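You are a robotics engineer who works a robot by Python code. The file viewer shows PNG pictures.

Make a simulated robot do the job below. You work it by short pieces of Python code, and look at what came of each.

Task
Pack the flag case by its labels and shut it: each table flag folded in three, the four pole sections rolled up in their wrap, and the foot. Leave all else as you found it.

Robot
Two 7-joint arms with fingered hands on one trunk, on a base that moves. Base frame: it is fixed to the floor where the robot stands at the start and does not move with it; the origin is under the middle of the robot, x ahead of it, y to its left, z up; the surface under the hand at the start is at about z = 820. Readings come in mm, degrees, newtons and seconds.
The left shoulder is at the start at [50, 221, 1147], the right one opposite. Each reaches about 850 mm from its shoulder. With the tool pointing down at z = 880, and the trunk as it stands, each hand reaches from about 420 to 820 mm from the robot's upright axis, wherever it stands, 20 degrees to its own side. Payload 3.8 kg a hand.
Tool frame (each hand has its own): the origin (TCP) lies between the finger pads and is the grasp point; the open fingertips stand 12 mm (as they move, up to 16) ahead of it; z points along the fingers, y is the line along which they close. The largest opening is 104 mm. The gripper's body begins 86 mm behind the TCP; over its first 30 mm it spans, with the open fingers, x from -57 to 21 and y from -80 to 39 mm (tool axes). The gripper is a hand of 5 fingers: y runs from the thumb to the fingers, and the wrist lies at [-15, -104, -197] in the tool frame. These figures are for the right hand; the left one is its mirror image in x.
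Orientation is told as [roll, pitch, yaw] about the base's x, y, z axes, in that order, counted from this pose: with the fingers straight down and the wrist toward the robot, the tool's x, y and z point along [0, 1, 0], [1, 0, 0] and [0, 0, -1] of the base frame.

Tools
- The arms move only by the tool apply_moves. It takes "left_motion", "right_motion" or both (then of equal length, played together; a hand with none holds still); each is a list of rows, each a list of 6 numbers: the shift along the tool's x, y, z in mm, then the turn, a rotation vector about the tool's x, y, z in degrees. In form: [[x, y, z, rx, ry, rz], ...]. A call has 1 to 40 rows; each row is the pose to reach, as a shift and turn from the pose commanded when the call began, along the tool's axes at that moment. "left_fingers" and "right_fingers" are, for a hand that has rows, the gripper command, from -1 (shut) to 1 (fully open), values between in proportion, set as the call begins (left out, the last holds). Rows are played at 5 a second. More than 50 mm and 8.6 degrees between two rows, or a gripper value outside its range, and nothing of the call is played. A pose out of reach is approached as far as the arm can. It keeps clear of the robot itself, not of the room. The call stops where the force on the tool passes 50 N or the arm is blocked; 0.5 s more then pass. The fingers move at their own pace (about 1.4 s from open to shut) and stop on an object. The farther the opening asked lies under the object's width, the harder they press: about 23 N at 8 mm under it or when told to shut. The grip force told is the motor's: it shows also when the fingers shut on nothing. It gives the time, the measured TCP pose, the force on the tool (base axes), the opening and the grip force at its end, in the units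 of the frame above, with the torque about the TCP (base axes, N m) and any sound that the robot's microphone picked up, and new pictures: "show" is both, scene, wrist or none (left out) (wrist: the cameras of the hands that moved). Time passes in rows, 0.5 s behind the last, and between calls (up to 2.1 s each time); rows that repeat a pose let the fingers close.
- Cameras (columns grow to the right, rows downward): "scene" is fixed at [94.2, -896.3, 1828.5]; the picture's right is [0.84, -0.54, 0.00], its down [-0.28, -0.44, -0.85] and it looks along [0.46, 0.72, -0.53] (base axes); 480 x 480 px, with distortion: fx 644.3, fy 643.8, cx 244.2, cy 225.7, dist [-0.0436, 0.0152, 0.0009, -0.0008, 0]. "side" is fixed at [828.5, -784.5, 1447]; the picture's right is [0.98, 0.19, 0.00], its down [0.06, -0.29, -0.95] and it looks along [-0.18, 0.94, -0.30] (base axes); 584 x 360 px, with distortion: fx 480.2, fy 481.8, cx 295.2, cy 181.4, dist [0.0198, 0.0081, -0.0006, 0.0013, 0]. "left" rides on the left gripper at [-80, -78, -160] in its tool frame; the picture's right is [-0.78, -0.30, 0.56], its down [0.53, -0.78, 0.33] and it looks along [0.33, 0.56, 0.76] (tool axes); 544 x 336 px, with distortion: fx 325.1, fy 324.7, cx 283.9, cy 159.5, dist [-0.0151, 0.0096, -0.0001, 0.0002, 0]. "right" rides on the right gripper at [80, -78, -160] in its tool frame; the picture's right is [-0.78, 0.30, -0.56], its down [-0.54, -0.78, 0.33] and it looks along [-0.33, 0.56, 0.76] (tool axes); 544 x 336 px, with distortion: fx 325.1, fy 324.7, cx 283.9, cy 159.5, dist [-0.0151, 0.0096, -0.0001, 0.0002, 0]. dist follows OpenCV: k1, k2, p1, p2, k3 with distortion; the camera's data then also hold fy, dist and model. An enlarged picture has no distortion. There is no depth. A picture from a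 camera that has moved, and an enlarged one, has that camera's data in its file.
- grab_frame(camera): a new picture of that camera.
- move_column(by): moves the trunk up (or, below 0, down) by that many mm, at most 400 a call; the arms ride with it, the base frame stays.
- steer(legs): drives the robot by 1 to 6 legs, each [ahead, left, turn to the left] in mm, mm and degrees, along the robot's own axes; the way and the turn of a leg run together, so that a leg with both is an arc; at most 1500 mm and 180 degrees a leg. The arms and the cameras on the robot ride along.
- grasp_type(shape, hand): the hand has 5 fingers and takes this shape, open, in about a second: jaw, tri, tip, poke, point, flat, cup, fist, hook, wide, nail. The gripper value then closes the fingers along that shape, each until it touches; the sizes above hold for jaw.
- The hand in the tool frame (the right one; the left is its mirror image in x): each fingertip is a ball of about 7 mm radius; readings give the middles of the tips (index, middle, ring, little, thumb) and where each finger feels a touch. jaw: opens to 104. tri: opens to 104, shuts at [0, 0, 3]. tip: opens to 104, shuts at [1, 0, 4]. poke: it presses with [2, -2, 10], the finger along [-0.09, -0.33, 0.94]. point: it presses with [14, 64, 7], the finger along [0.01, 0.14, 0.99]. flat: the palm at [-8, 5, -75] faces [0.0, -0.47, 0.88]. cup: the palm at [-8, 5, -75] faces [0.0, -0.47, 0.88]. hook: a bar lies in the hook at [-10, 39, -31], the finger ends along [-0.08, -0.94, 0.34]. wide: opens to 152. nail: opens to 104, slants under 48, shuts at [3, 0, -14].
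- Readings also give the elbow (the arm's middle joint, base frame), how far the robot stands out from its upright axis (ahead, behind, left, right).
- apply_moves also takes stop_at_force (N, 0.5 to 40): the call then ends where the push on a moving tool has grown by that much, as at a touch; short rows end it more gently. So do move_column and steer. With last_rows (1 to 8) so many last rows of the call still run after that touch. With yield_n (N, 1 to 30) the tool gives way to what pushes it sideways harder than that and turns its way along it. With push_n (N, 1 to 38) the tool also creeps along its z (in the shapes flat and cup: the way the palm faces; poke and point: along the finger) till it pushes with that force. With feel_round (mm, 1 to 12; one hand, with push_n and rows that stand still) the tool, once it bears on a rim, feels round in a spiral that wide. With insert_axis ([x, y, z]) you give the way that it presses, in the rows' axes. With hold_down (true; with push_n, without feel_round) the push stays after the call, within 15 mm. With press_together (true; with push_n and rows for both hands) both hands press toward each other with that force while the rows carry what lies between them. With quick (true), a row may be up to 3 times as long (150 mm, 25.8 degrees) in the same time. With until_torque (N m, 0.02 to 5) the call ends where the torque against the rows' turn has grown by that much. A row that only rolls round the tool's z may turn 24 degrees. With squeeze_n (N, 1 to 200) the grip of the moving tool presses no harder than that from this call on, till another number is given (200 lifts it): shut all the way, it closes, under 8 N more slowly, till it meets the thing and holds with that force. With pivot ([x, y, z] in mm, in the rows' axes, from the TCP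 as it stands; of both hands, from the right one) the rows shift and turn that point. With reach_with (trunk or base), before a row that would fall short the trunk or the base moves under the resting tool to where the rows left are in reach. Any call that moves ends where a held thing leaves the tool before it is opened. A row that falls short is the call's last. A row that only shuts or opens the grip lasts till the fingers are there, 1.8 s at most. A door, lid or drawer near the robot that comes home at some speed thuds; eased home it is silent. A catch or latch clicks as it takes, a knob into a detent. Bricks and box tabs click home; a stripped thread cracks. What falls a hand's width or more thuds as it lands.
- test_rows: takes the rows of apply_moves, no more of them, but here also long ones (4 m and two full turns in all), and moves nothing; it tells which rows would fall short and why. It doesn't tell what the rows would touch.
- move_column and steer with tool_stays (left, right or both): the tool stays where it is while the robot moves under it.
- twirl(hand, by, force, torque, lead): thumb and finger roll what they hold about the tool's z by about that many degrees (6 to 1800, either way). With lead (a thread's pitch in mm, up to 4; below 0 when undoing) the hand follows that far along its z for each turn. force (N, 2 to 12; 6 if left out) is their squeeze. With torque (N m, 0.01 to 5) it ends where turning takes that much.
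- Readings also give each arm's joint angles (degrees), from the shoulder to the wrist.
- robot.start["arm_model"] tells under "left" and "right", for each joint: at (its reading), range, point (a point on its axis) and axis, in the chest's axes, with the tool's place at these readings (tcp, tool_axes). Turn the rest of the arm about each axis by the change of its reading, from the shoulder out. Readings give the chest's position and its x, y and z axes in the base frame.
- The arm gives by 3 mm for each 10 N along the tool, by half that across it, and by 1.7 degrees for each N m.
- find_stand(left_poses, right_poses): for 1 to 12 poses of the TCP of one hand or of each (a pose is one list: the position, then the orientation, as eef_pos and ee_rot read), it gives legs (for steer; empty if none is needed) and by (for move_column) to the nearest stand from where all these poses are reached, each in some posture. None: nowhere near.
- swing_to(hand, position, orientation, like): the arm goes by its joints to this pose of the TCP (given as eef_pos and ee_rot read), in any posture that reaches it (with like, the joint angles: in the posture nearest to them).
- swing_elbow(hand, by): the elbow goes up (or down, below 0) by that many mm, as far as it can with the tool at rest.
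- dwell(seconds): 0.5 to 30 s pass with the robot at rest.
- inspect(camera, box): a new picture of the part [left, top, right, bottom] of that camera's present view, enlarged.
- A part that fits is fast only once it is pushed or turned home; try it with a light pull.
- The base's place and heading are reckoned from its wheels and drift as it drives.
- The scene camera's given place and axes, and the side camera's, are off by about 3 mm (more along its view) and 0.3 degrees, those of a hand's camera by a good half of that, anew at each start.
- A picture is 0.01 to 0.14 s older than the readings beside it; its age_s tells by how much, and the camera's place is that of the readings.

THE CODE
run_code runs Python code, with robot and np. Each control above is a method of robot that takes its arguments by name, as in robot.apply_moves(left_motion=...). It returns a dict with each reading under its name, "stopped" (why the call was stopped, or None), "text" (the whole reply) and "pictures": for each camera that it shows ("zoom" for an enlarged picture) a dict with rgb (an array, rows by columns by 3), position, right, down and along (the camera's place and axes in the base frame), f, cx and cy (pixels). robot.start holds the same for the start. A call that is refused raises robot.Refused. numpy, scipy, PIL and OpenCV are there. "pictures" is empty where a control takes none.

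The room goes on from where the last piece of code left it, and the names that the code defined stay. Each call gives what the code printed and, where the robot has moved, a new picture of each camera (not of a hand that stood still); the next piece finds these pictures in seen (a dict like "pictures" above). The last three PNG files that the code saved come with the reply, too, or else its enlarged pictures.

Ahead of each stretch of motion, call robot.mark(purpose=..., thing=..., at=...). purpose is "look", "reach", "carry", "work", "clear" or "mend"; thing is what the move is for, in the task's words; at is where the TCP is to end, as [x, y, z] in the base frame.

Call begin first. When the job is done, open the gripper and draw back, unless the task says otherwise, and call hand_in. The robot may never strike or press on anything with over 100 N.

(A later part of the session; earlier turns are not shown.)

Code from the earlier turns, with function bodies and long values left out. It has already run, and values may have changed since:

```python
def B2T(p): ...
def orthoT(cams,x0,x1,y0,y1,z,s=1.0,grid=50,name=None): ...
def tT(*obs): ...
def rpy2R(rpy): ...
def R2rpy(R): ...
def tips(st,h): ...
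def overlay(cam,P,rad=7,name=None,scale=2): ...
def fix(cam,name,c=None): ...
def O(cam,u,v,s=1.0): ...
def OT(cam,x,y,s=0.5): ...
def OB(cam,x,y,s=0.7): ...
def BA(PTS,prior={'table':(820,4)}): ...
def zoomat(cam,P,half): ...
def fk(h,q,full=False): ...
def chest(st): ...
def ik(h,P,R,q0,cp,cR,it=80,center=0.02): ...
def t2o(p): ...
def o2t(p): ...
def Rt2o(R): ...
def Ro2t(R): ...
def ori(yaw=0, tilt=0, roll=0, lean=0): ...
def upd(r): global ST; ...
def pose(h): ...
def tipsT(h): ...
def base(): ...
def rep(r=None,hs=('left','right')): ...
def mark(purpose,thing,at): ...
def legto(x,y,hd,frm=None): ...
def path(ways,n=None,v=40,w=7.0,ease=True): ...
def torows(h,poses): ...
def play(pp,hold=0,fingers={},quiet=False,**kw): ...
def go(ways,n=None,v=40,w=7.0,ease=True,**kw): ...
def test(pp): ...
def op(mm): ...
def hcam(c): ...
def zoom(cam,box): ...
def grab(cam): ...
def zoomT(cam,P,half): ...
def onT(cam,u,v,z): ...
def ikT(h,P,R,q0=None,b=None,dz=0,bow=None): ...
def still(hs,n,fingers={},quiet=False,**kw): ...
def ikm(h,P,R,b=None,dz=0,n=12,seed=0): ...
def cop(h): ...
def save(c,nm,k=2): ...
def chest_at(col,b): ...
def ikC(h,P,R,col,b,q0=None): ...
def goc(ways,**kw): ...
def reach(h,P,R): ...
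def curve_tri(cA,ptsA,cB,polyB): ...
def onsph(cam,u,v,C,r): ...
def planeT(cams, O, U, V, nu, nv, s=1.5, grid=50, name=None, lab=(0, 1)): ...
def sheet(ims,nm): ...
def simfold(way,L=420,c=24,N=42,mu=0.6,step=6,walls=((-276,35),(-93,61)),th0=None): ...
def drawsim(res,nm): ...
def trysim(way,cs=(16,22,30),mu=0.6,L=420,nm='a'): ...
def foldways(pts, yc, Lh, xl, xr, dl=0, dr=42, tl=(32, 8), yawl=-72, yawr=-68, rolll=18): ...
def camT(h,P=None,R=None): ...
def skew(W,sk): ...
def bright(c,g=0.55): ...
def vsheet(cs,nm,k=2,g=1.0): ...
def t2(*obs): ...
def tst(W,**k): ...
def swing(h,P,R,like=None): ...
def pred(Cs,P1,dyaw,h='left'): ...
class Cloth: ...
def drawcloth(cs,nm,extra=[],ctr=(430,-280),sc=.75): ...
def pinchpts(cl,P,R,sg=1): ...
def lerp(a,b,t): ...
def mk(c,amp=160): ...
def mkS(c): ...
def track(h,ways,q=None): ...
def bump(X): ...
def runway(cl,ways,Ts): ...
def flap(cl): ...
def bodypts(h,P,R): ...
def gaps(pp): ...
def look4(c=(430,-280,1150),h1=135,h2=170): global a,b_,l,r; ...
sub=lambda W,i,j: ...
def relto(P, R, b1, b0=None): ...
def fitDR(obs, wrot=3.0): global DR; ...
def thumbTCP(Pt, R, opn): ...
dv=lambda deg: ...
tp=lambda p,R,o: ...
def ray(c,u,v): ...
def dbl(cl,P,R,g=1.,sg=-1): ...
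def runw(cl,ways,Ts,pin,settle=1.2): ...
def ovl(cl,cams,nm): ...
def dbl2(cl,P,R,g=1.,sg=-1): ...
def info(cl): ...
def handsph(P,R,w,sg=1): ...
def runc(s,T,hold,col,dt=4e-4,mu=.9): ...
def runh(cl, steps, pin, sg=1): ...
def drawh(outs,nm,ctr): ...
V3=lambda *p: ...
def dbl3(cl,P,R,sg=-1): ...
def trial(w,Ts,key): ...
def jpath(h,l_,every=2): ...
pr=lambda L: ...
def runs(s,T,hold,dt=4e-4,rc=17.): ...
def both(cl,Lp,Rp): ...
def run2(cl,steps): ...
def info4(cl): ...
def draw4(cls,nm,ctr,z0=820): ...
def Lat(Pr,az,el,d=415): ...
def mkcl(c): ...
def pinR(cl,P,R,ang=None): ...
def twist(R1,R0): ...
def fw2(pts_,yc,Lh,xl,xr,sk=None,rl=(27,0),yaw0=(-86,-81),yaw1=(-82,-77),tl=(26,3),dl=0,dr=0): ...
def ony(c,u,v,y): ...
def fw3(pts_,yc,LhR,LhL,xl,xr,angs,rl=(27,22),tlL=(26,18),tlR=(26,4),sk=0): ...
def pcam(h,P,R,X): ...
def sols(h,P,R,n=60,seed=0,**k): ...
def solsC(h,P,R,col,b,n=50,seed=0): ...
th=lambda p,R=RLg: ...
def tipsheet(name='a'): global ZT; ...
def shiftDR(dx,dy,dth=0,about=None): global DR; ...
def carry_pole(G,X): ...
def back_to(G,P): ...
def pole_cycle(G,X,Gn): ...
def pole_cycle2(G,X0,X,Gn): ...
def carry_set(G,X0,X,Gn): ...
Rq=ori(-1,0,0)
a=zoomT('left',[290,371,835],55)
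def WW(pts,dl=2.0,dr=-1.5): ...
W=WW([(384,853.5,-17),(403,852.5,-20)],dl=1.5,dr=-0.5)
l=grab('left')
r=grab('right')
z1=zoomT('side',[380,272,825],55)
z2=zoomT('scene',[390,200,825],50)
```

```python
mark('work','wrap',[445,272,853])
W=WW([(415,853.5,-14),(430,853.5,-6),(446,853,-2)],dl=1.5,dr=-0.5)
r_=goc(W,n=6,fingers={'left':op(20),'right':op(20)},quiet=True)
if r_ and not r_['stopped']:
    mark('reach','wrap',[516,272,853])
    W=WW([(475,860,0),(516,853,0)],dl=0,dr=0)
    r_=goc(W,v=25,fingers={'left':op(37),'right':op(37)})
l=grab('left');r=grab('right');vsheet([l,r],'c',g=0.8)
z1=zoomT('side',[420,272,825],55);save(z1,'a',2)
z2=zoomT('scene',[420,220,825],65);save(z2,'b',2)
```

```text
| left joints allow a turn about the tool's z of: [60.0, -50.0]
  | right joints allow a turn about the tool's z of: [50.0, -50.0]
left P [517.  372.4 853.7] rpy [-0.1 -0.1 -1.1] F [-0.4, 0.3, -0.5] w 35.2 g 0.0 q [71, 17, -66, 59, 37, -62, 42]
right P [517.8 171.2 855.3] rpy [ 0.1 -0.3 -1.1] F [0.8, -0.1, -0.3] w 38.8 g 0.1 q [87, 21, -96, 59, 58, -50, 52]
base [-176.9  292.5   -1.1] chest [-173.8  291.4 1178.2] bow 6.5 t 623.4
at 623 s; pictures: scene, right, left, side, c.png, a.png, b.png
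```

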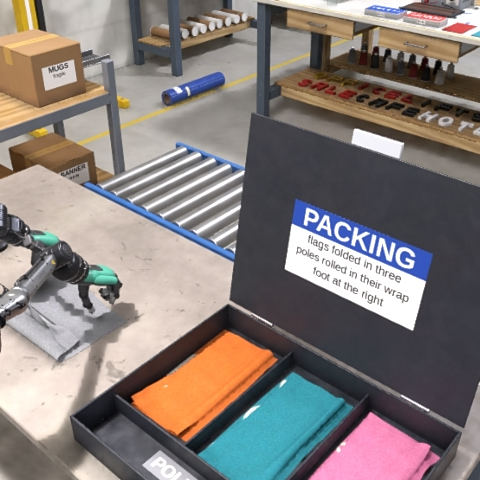

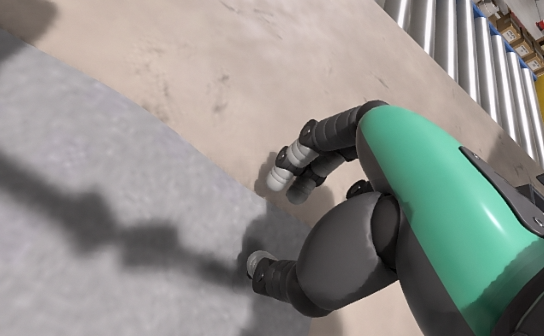

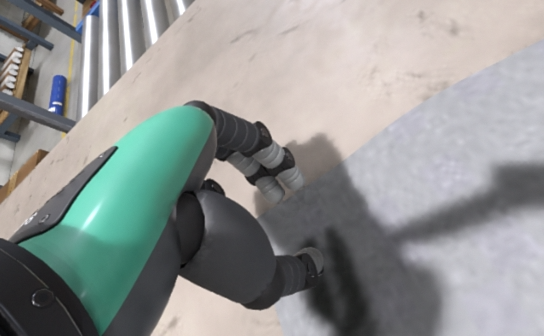

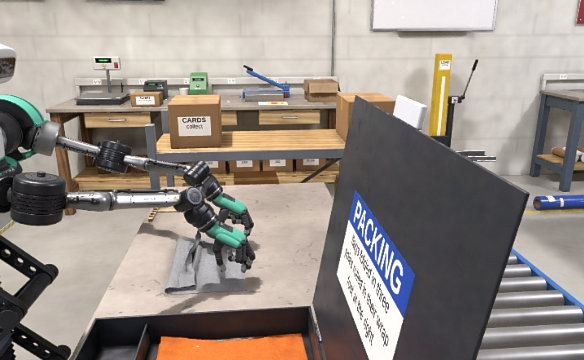

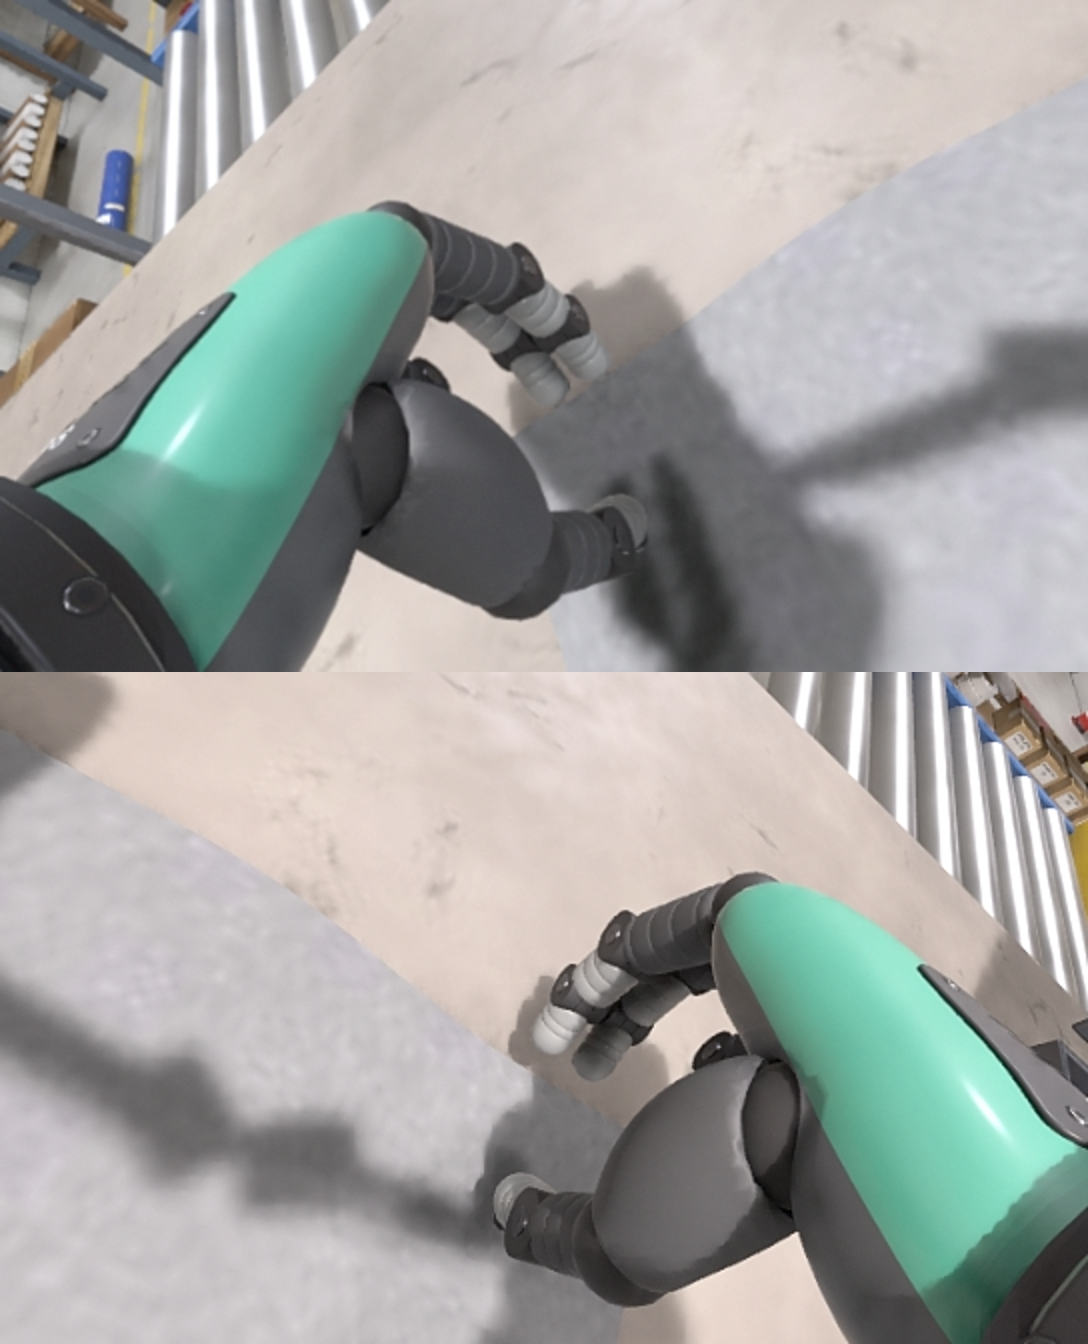

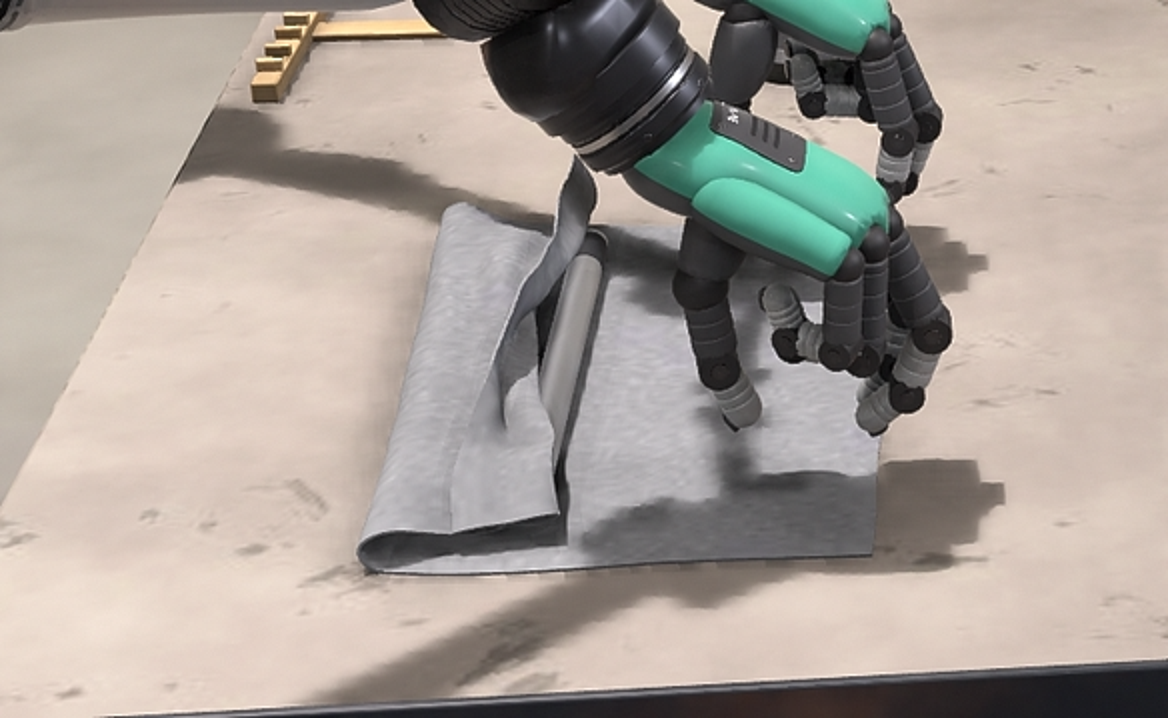

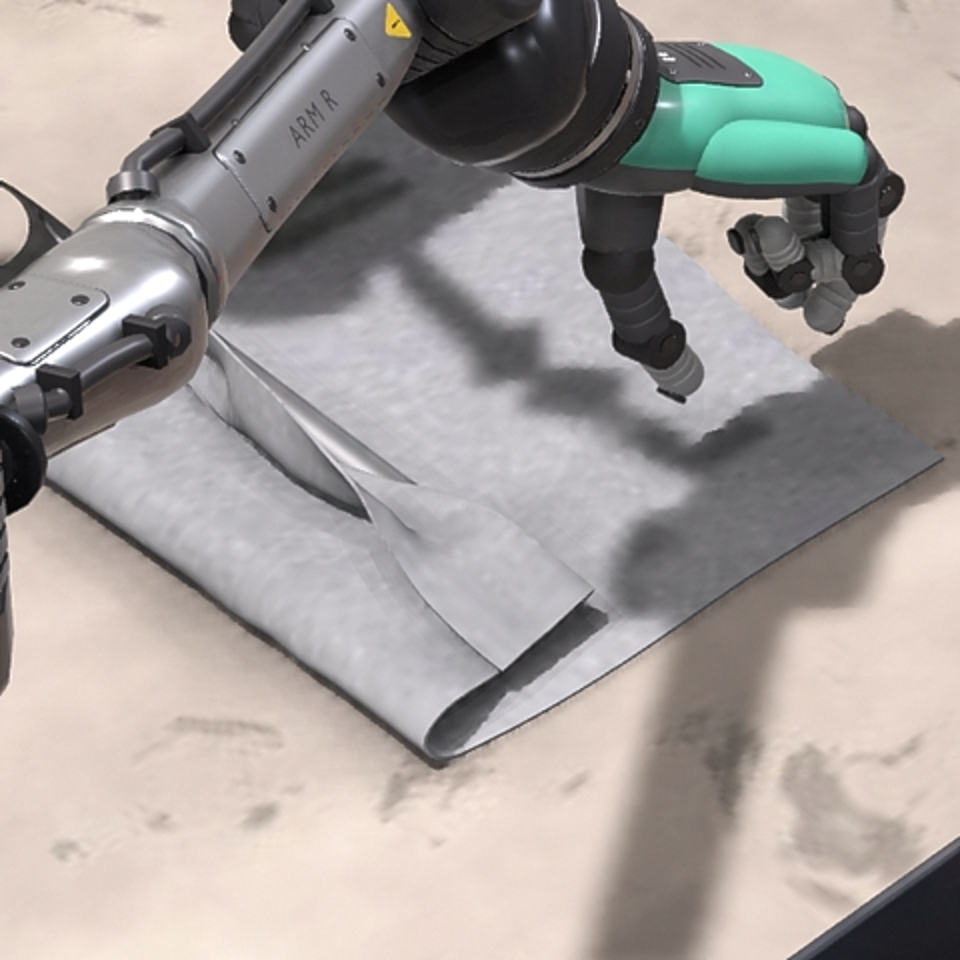

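```python
z1=zoomT('side',[390,272,835],48);save(z1,'a',2)
z2=zoomT('scene',[390,300,835],40);save(z2,'b',2)
z3=zoomT('scene',[390,170,835],40);save(z3,'c',2)
print(z1['rgb'].shape)
```

```text
(359, 584, 3)
at 623 s; pictures: a.png, b.png, c.png
```

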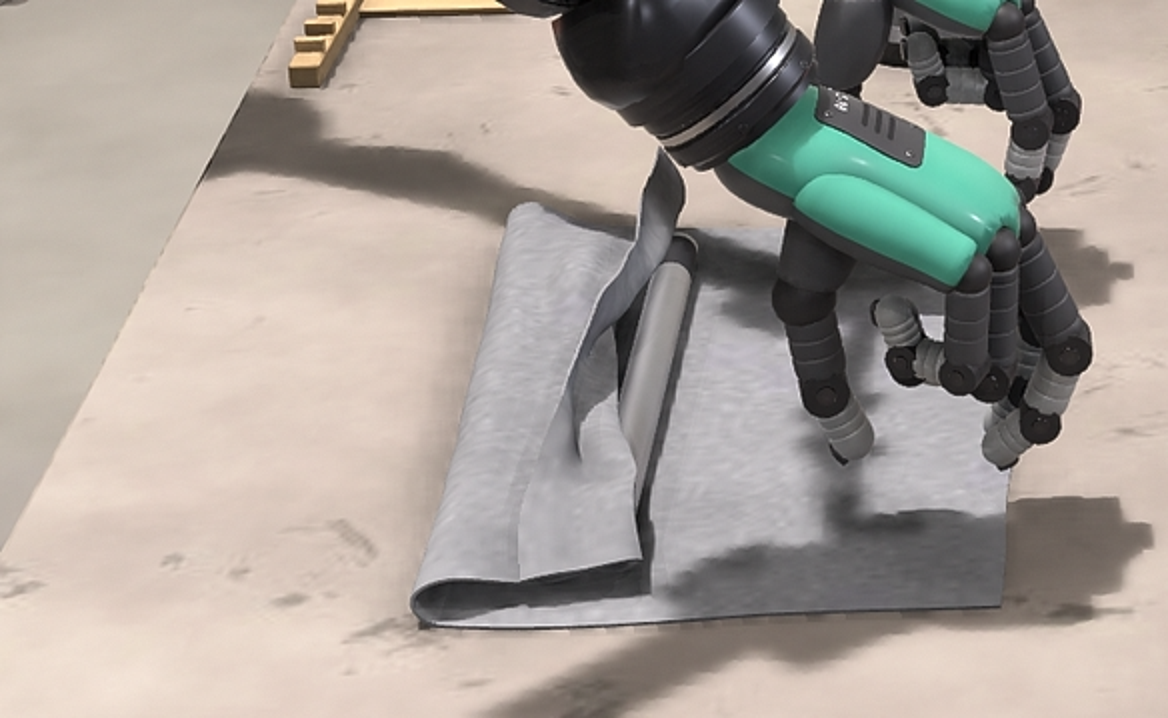

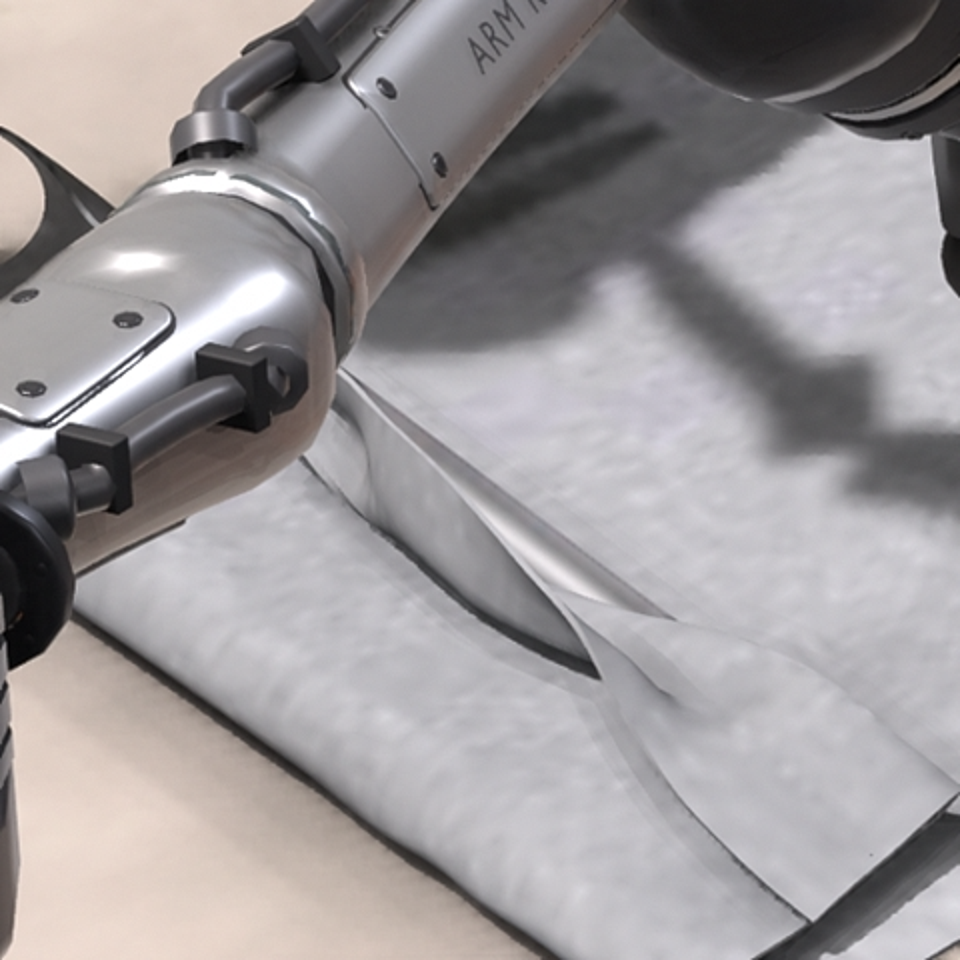

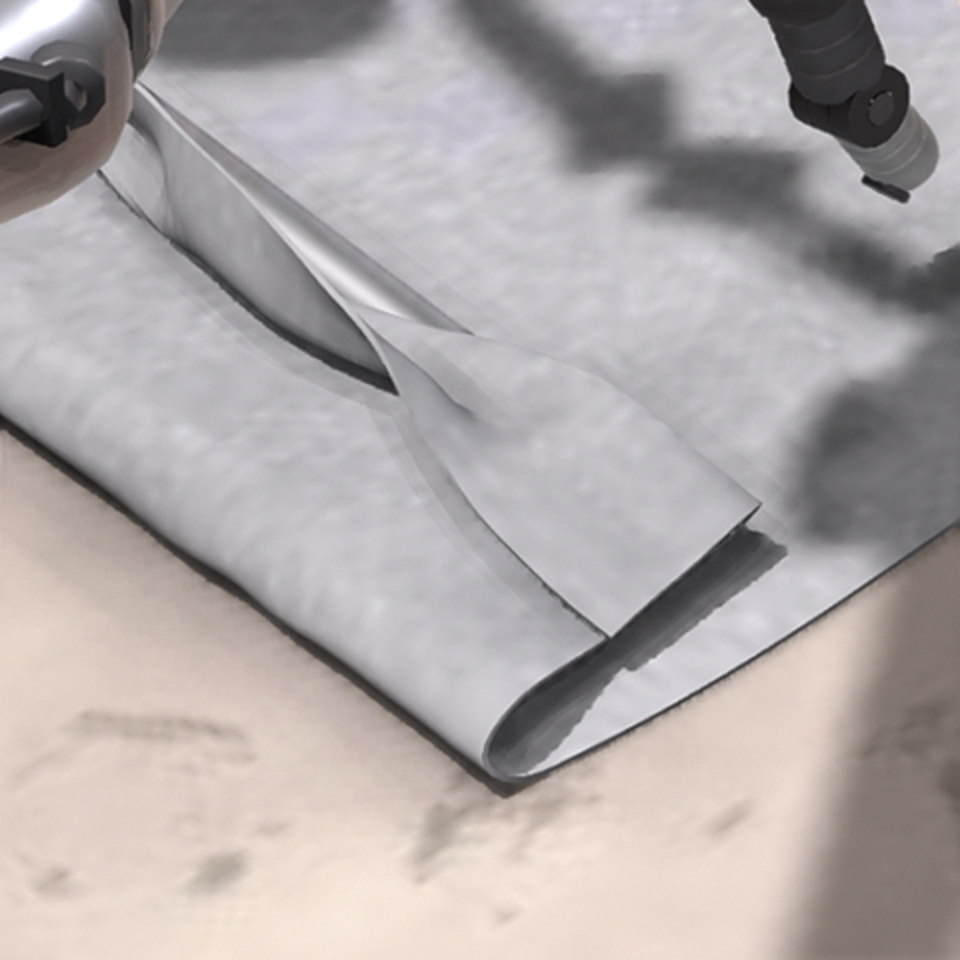

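```python
print(t2((z1,520,578),(z3,610,638)),t2((z1,640,558),(z3,760,503)))
print('near bend',t2((z1,411,603),(z3,483,752)))
```

```text
(array([383.3, 121.7, 830.3]), [0.4, 0.4]) (array([422.8, 128. , 832.8]), [0.1, 0.1])
near bend (array([349.2, 113.7, 828.7]), [1.0, 1.0])
at 623 s; pictures: none, as the robot has not moved
```

```python
polyB=[(610,638),(480,520),(400,395),(380,350),(350,303),(240,185),(135,85),(60,20)]
for p in curve_tri(z1,[(522,505),(545,435),(562,395),(578,355),(598,297),(620,268)],z3,polyB): print(p)
print('fold')
for p in curve_tri(z1,[(635,500),(636,468),(622,440),(617,380)],z3,[(760,503),(600,380),(470,335),(350,305),(240,200)]): print(p)
for (u,v) in [(635,245),(640,205),(660,148),(685,195),(668,250)]:
    print((u,v),[ony(z1,u,v,y).round() for y in (360,400,430)])
print('far pole',[onT(z1,u/2,v/2,828.5).round() for u,v in[(680,248),(645,420)]],'near bend',[onT(z1,u/2,v/2,829).round() for u,v in[(508,215),(470,390),(413,600)]])
print('far edge',[onT(l,u/2,v/2,821).round() for u,v in[(517,432),(600,383),(700,315),(800,233),(1000,115)]],[onT(r,u/2,(v-672)/2,821).round() for u,v in[(625,1130),(520,1063),(400,980),(250,865)]])
```

```text
(array([380., 155., 840.]), 0.1)
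(array([385., 186., 851.]), 0.1)
(array([389., 203., 857.]), 0.0)
(array([392., 228., 861.]), 0.1)
(array([395., 268., 865.]), 0.1)
(array([399., 300., 862.]), 0.0)
fold
(array([419., 153., 841.]), 0.2)
(array([417., 175., 842.]), 0.0)
(array([410., 193., 844.]), 0.0)
(array([402., 248., 840.]), 0.1)
(635, 245) [array([397., 360., 844.]), array([392., 400., 826.]), array([388., 430., 813.])]
(640, 205) [array([400., 360., 861.]), array([395., 400., 844.]), array([391., 430., 831.])]
(660, 148) [array([410., 360., 885.]), array([405., 400., 869.]), array([401., 430., 856.])]
(685, 195) [array([418., 360., 865.]), array([413., 400., 847.]), array([410., 430., 834.])]
(668, 250) [array([410., 360., 841.]), array([405., 400., 823.]), array([401., 430., 810.])]
far pole [array([411., 390., 828.]), array([413., 238., 828.])] near bend [array([337., 429., 829.]), array([345., 268., 829.]), array([349., 113., 829.])]
far edge [array([550., 411., 821.]), array([548., 372., 821.]), array([549., 329., 821.]), array([554., 287., 821.]), array([550., 224., 821.])] [array([542., 123., 821.]), array([544., 173., 821.]), array([547., 224., 821.]), array([555., 281., 821.])]
at 623 s; pictures: none, as the robot has not moved
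```

```python
mark('mend','wrap',[397,300,855])
def W2(pts):
    return {'left':[([x+dx,yl,z],ori(-1,t,0)) for x,z,t,yl,dx in pts],'right':[([x,yl-200,z],ori(-1,t,0)) for x,z,t,yl,dx in pts]}
W=W2([(475,880,0,385,2),(430,889,0,396,4),(402,878,0,400,5),(396,855.5,0,400,6)])
r_=goc(W,v=28,fingers={'left':op(44),'right':op(44)},hold=1)
for h in('left','right'): print(tipsT(h)[[0,1,4]])
l=grab('left');r=grab('right');vsheet([l,r],'c',g=0.8)
z1=zoomT('side',[400,272,835],50);save(z1,'a',2)
z2=zoomT('scene',[400,200,835],45);save(z2,'b',2)
```

```text
| left joints allow a turn about the tool's z of: [130.0, -120.0]
  | right joints allow a turn about the tool's z of: [110.0, -120.0]
left P [402.2 399.9 855.2] rpy [ 0.3 -0.1 -1. ] F [0.3, 0.1, -0.2] w 42.0 g 0.1 q [62, 38, -66, 98, 33, -72, 57]
right P [394.8 201.3 854.4] rpy [ 0.1  0.2 -1.2] F [-0.7, -0.5, -0.2] w 44.2 g 0.0 q [89, 34, -101, 96, 45, -62, 76]
base [-176.9  292.5   -1.1] chest [-173.7  291.4 1178.5] bow 6.5 t 625.3
[[431.7 390.2 851.4]
 [431.7 407.4 850.9]
 [372.4 400.  852.1]]
[[423.5 209.9 849.8]
 [423.6 191.9 850. ]
 [365.4 202.  851.3]]
at 625 s; pictures: scene, right, left, side, c.png, a.png, b.png
```

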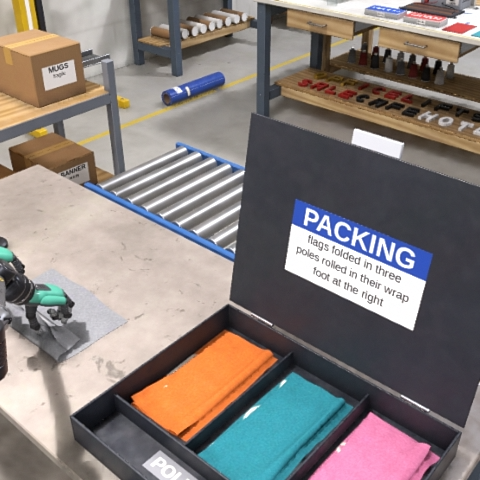

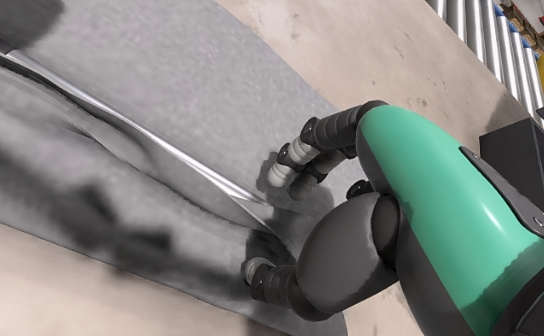

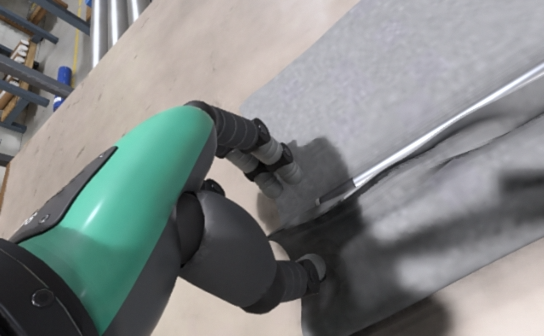

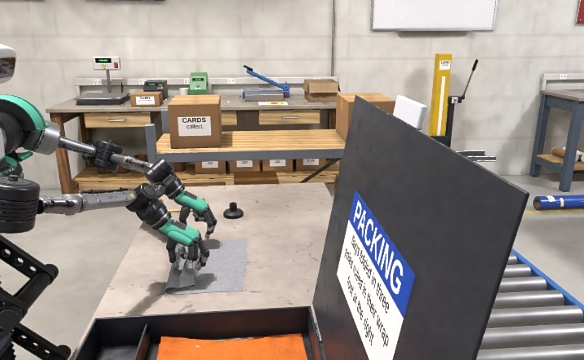

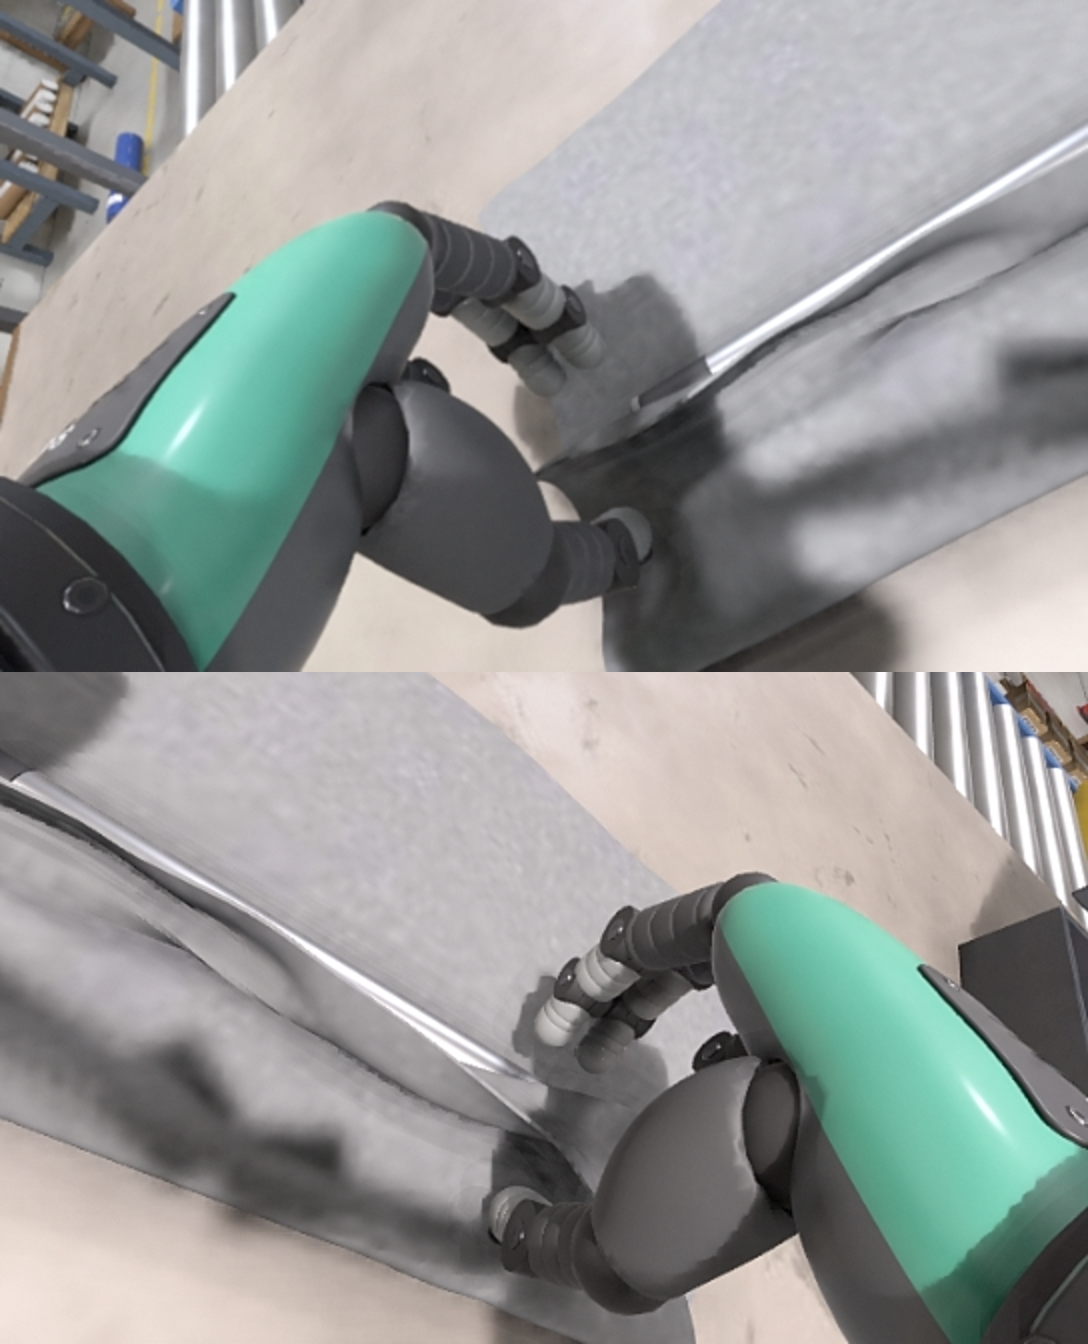

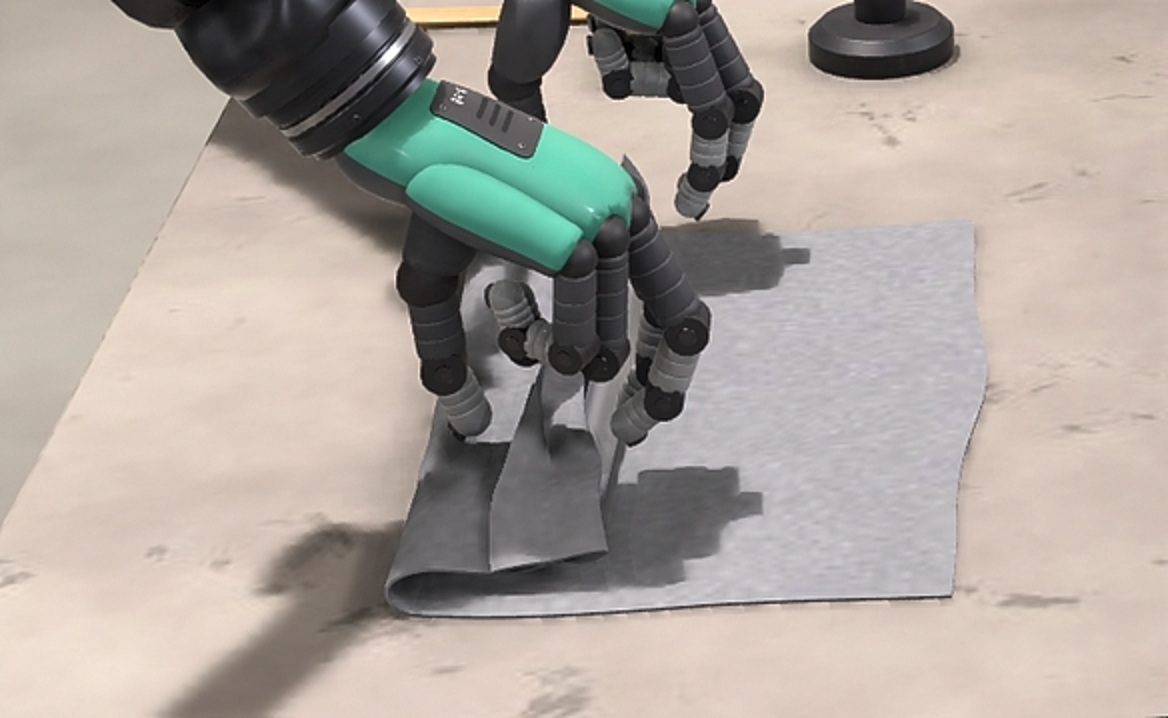

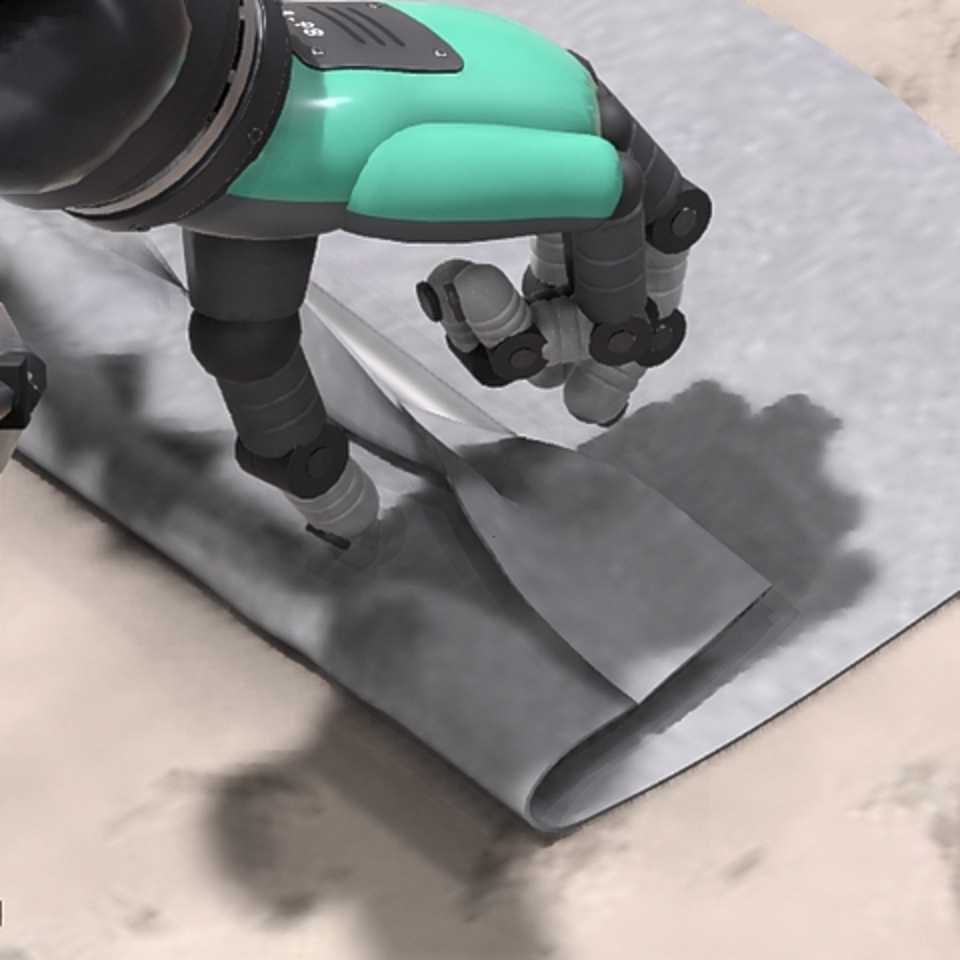

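```python
mark('work','wrap',[434,300,853])
pp={'left':[(np.array([x,400,855.]),Rq) for x in(405,408,410,410,410)],'right':[(np.array([x,201,854.5]),Rq) for x in(400,405,408,409,409)]}
r_=play(pp,fingers={'left':-1,'right':-1},squeeze_n=12,quiet=True)
if not r_['stopped']:
    W={'left':[([422,400,855],ori(-1,-4,0)),([434,400,852],ori(-1,-10,0))],'right':[([422,201,855],ori(-1,-4,0)),([434,201,852],ori(-1,-10,0))]}
    r_=goc(W,n=4,hold=1)
for h in('left','right'): print(tipsT(h)[[0,1,4]])
l=grab('left');r=grab('right');vsheet([l,r],'c',g=0.8)
z1=zoomT('side',[400,272,835],50);save(z1,'a',2)
z2=zoomT('scene',[410,200,835],45);save(z2,'b',2)
```

```text
| left joints allow a turn about the tool's z of: [80.0, -80.0]
  | right joints allow a turn about the tool's z of: [70.0, -80.0]
left P [433.7 398.7 851.4] rpy [-0.1 10.5 -0.9] F [-0.3, 0.4, 0.0] w 0.1 g 11.8 q [68, 29, -66, 78, 46, -74, 46]
right P [432.9 201.  853.1] rpy [-0.1  9.5 -1. ] F [-0.9, 0.7, 0.6] w 0.0 g 11.9 q [90, 26, -98, 76, 63, -61, 59]
base [-176.9  292.5   -1.1] chest [-174.1  291.8 1179.5] bow 6.4 t 628.4
[[434.  391.4 847.3]
 [434.3 407.6 845.6]
 [425.3 400.4 848.4]]
[[433.3 211.2 848.9]
 [432.  193.4 849.4]
 [426.  201.4 851.6]]
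at 629 s; pictures: scene, right, left, side, c.png, a.png, b.png
```

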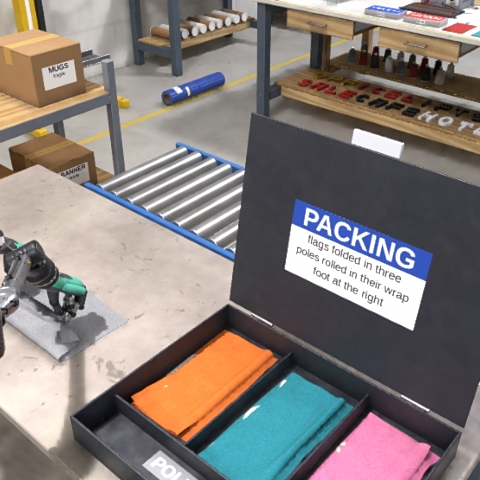

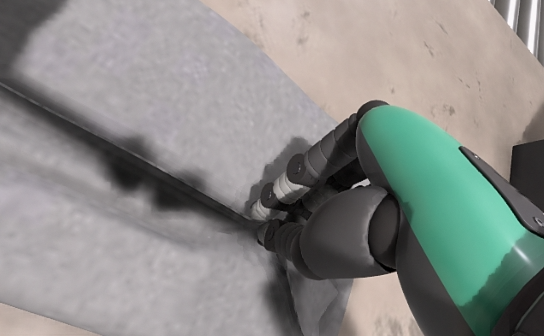

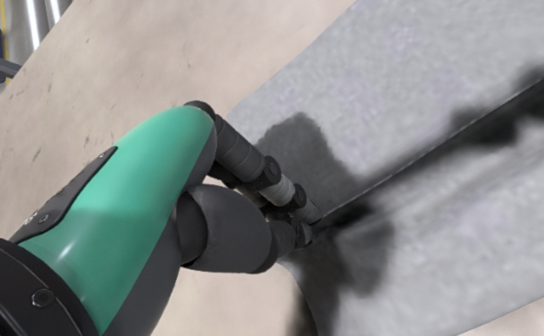

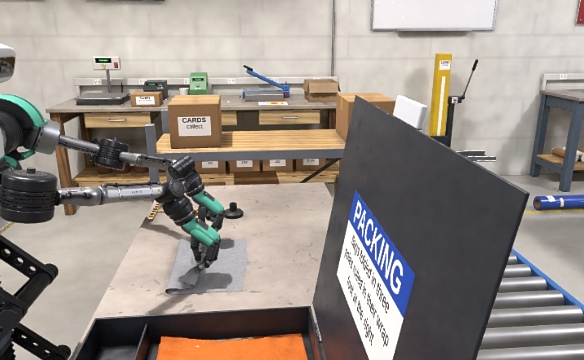

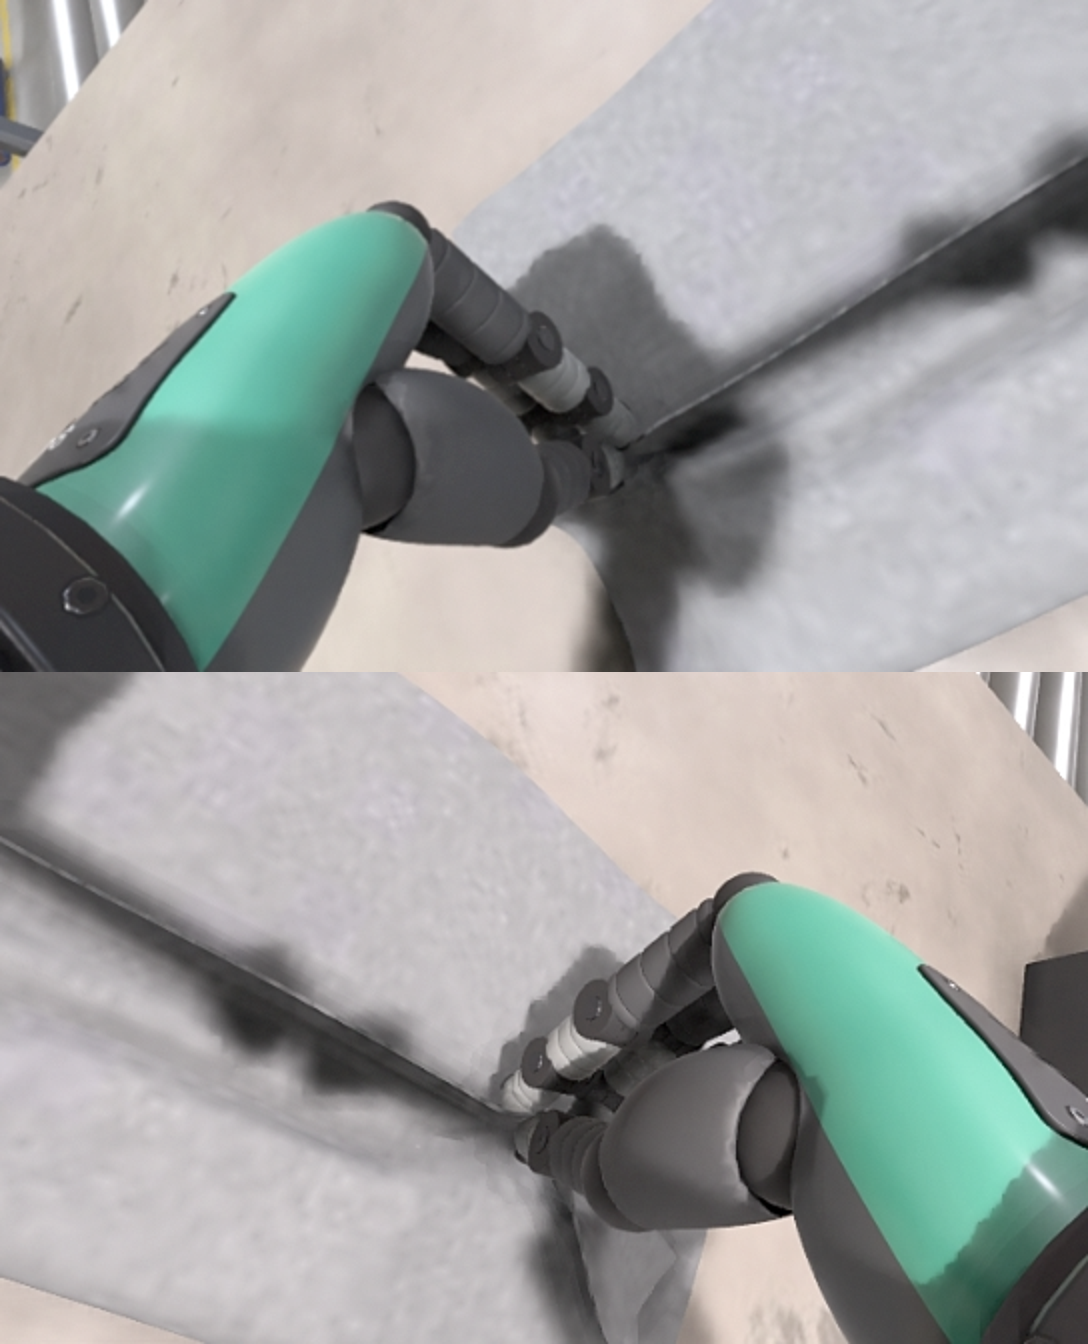

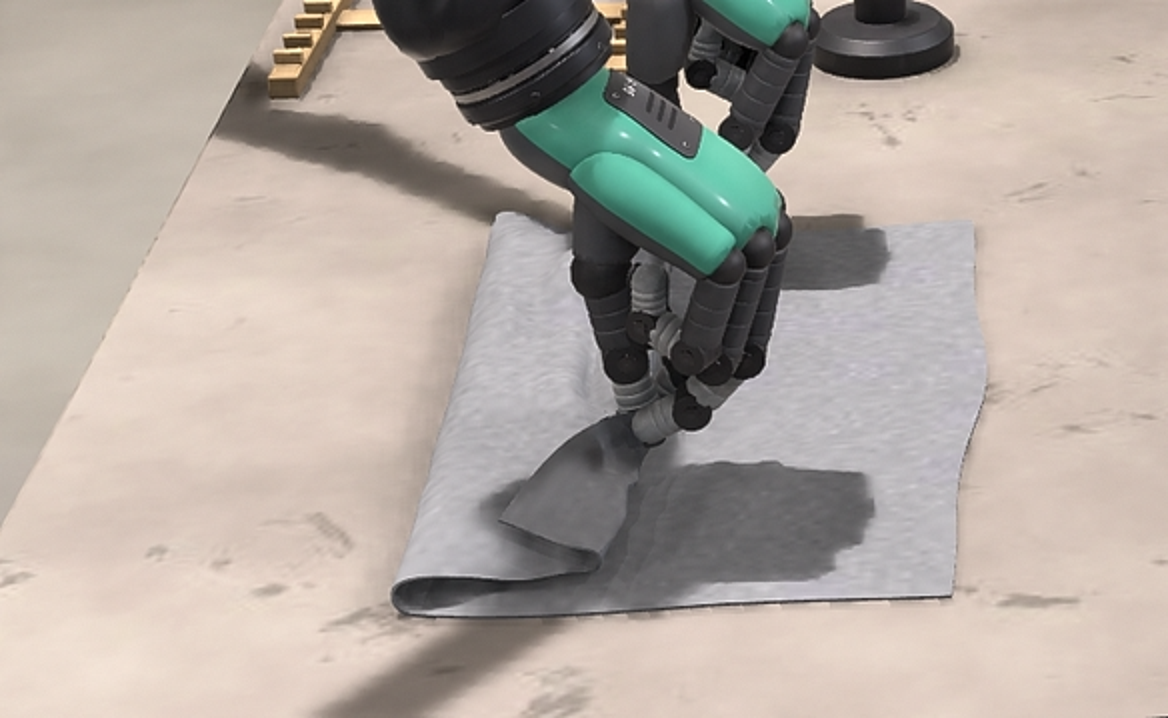

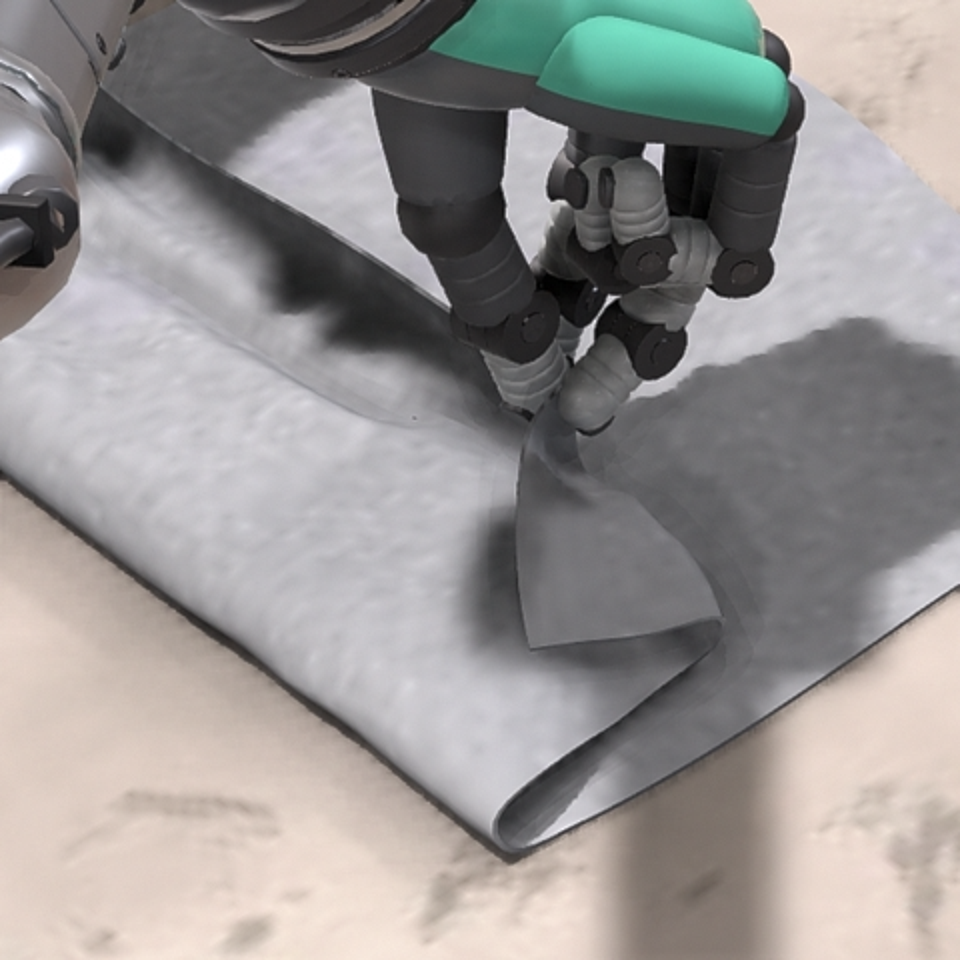

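```python
mark('work','wrap',[440,300,844])
W=W2([(438,848,-20,400,0),(441,844,-30,400,0)])
r_=goc(W,n=4,quiet=True)
if r_ and not r_['stopped']:
    mark('clear','wrap',[470,300,846])
    r_=goc(W2([(452,844,-25,400,0),(470,846,-17,398,0)]),n=3,ease=False,fingers={'left':op(14),'right':op(14)},quiet=True)
if r_ and not r_['stopped']:
    mark('reach','wrap',[514,272,846])
    r_=goc(W2([(495,849,-7,383,2),(512,846,0,372,4)]),v=20,fingers={'left':op(38),'right':op(38)})
l=grab('left');r=grab('right');vsheet([l,r],'c',g=0.8)
z1=zoomT('side',[420,272,835],50);save(z1,'a',2)
z2=zoomT('scene',[420,200,835],50);save(z2,'b',2)
```

```text
| left joints allow a turn about the tool's z of: [50.0, -50.0]
  | right joints allow a turn about the tool's z of: [50.0, -60.0]
left P [517.9 370.8 846.8] rpy [ 0.1  0.2 -1.1] F [0.0, 0.1, -0.4] w 38.3 g 0.1 q [72, 17, -69, 58, 39, -60, 44]
right P [510.3 171.1 846. ] rpy [ 0.  -0.4 -0.8] F [0.2, -0.5, 0.5] w 37.0 g 0.0 q [88, 21, -100, 60, 59, -48, 54]
base [-176.9  292.5   -1.1] chest [-173.9  291.9 1179. ] bow 6.4 t 632.8
at 633 s; pictures: scene, right, left, side, c.png, a.png, b.png
```

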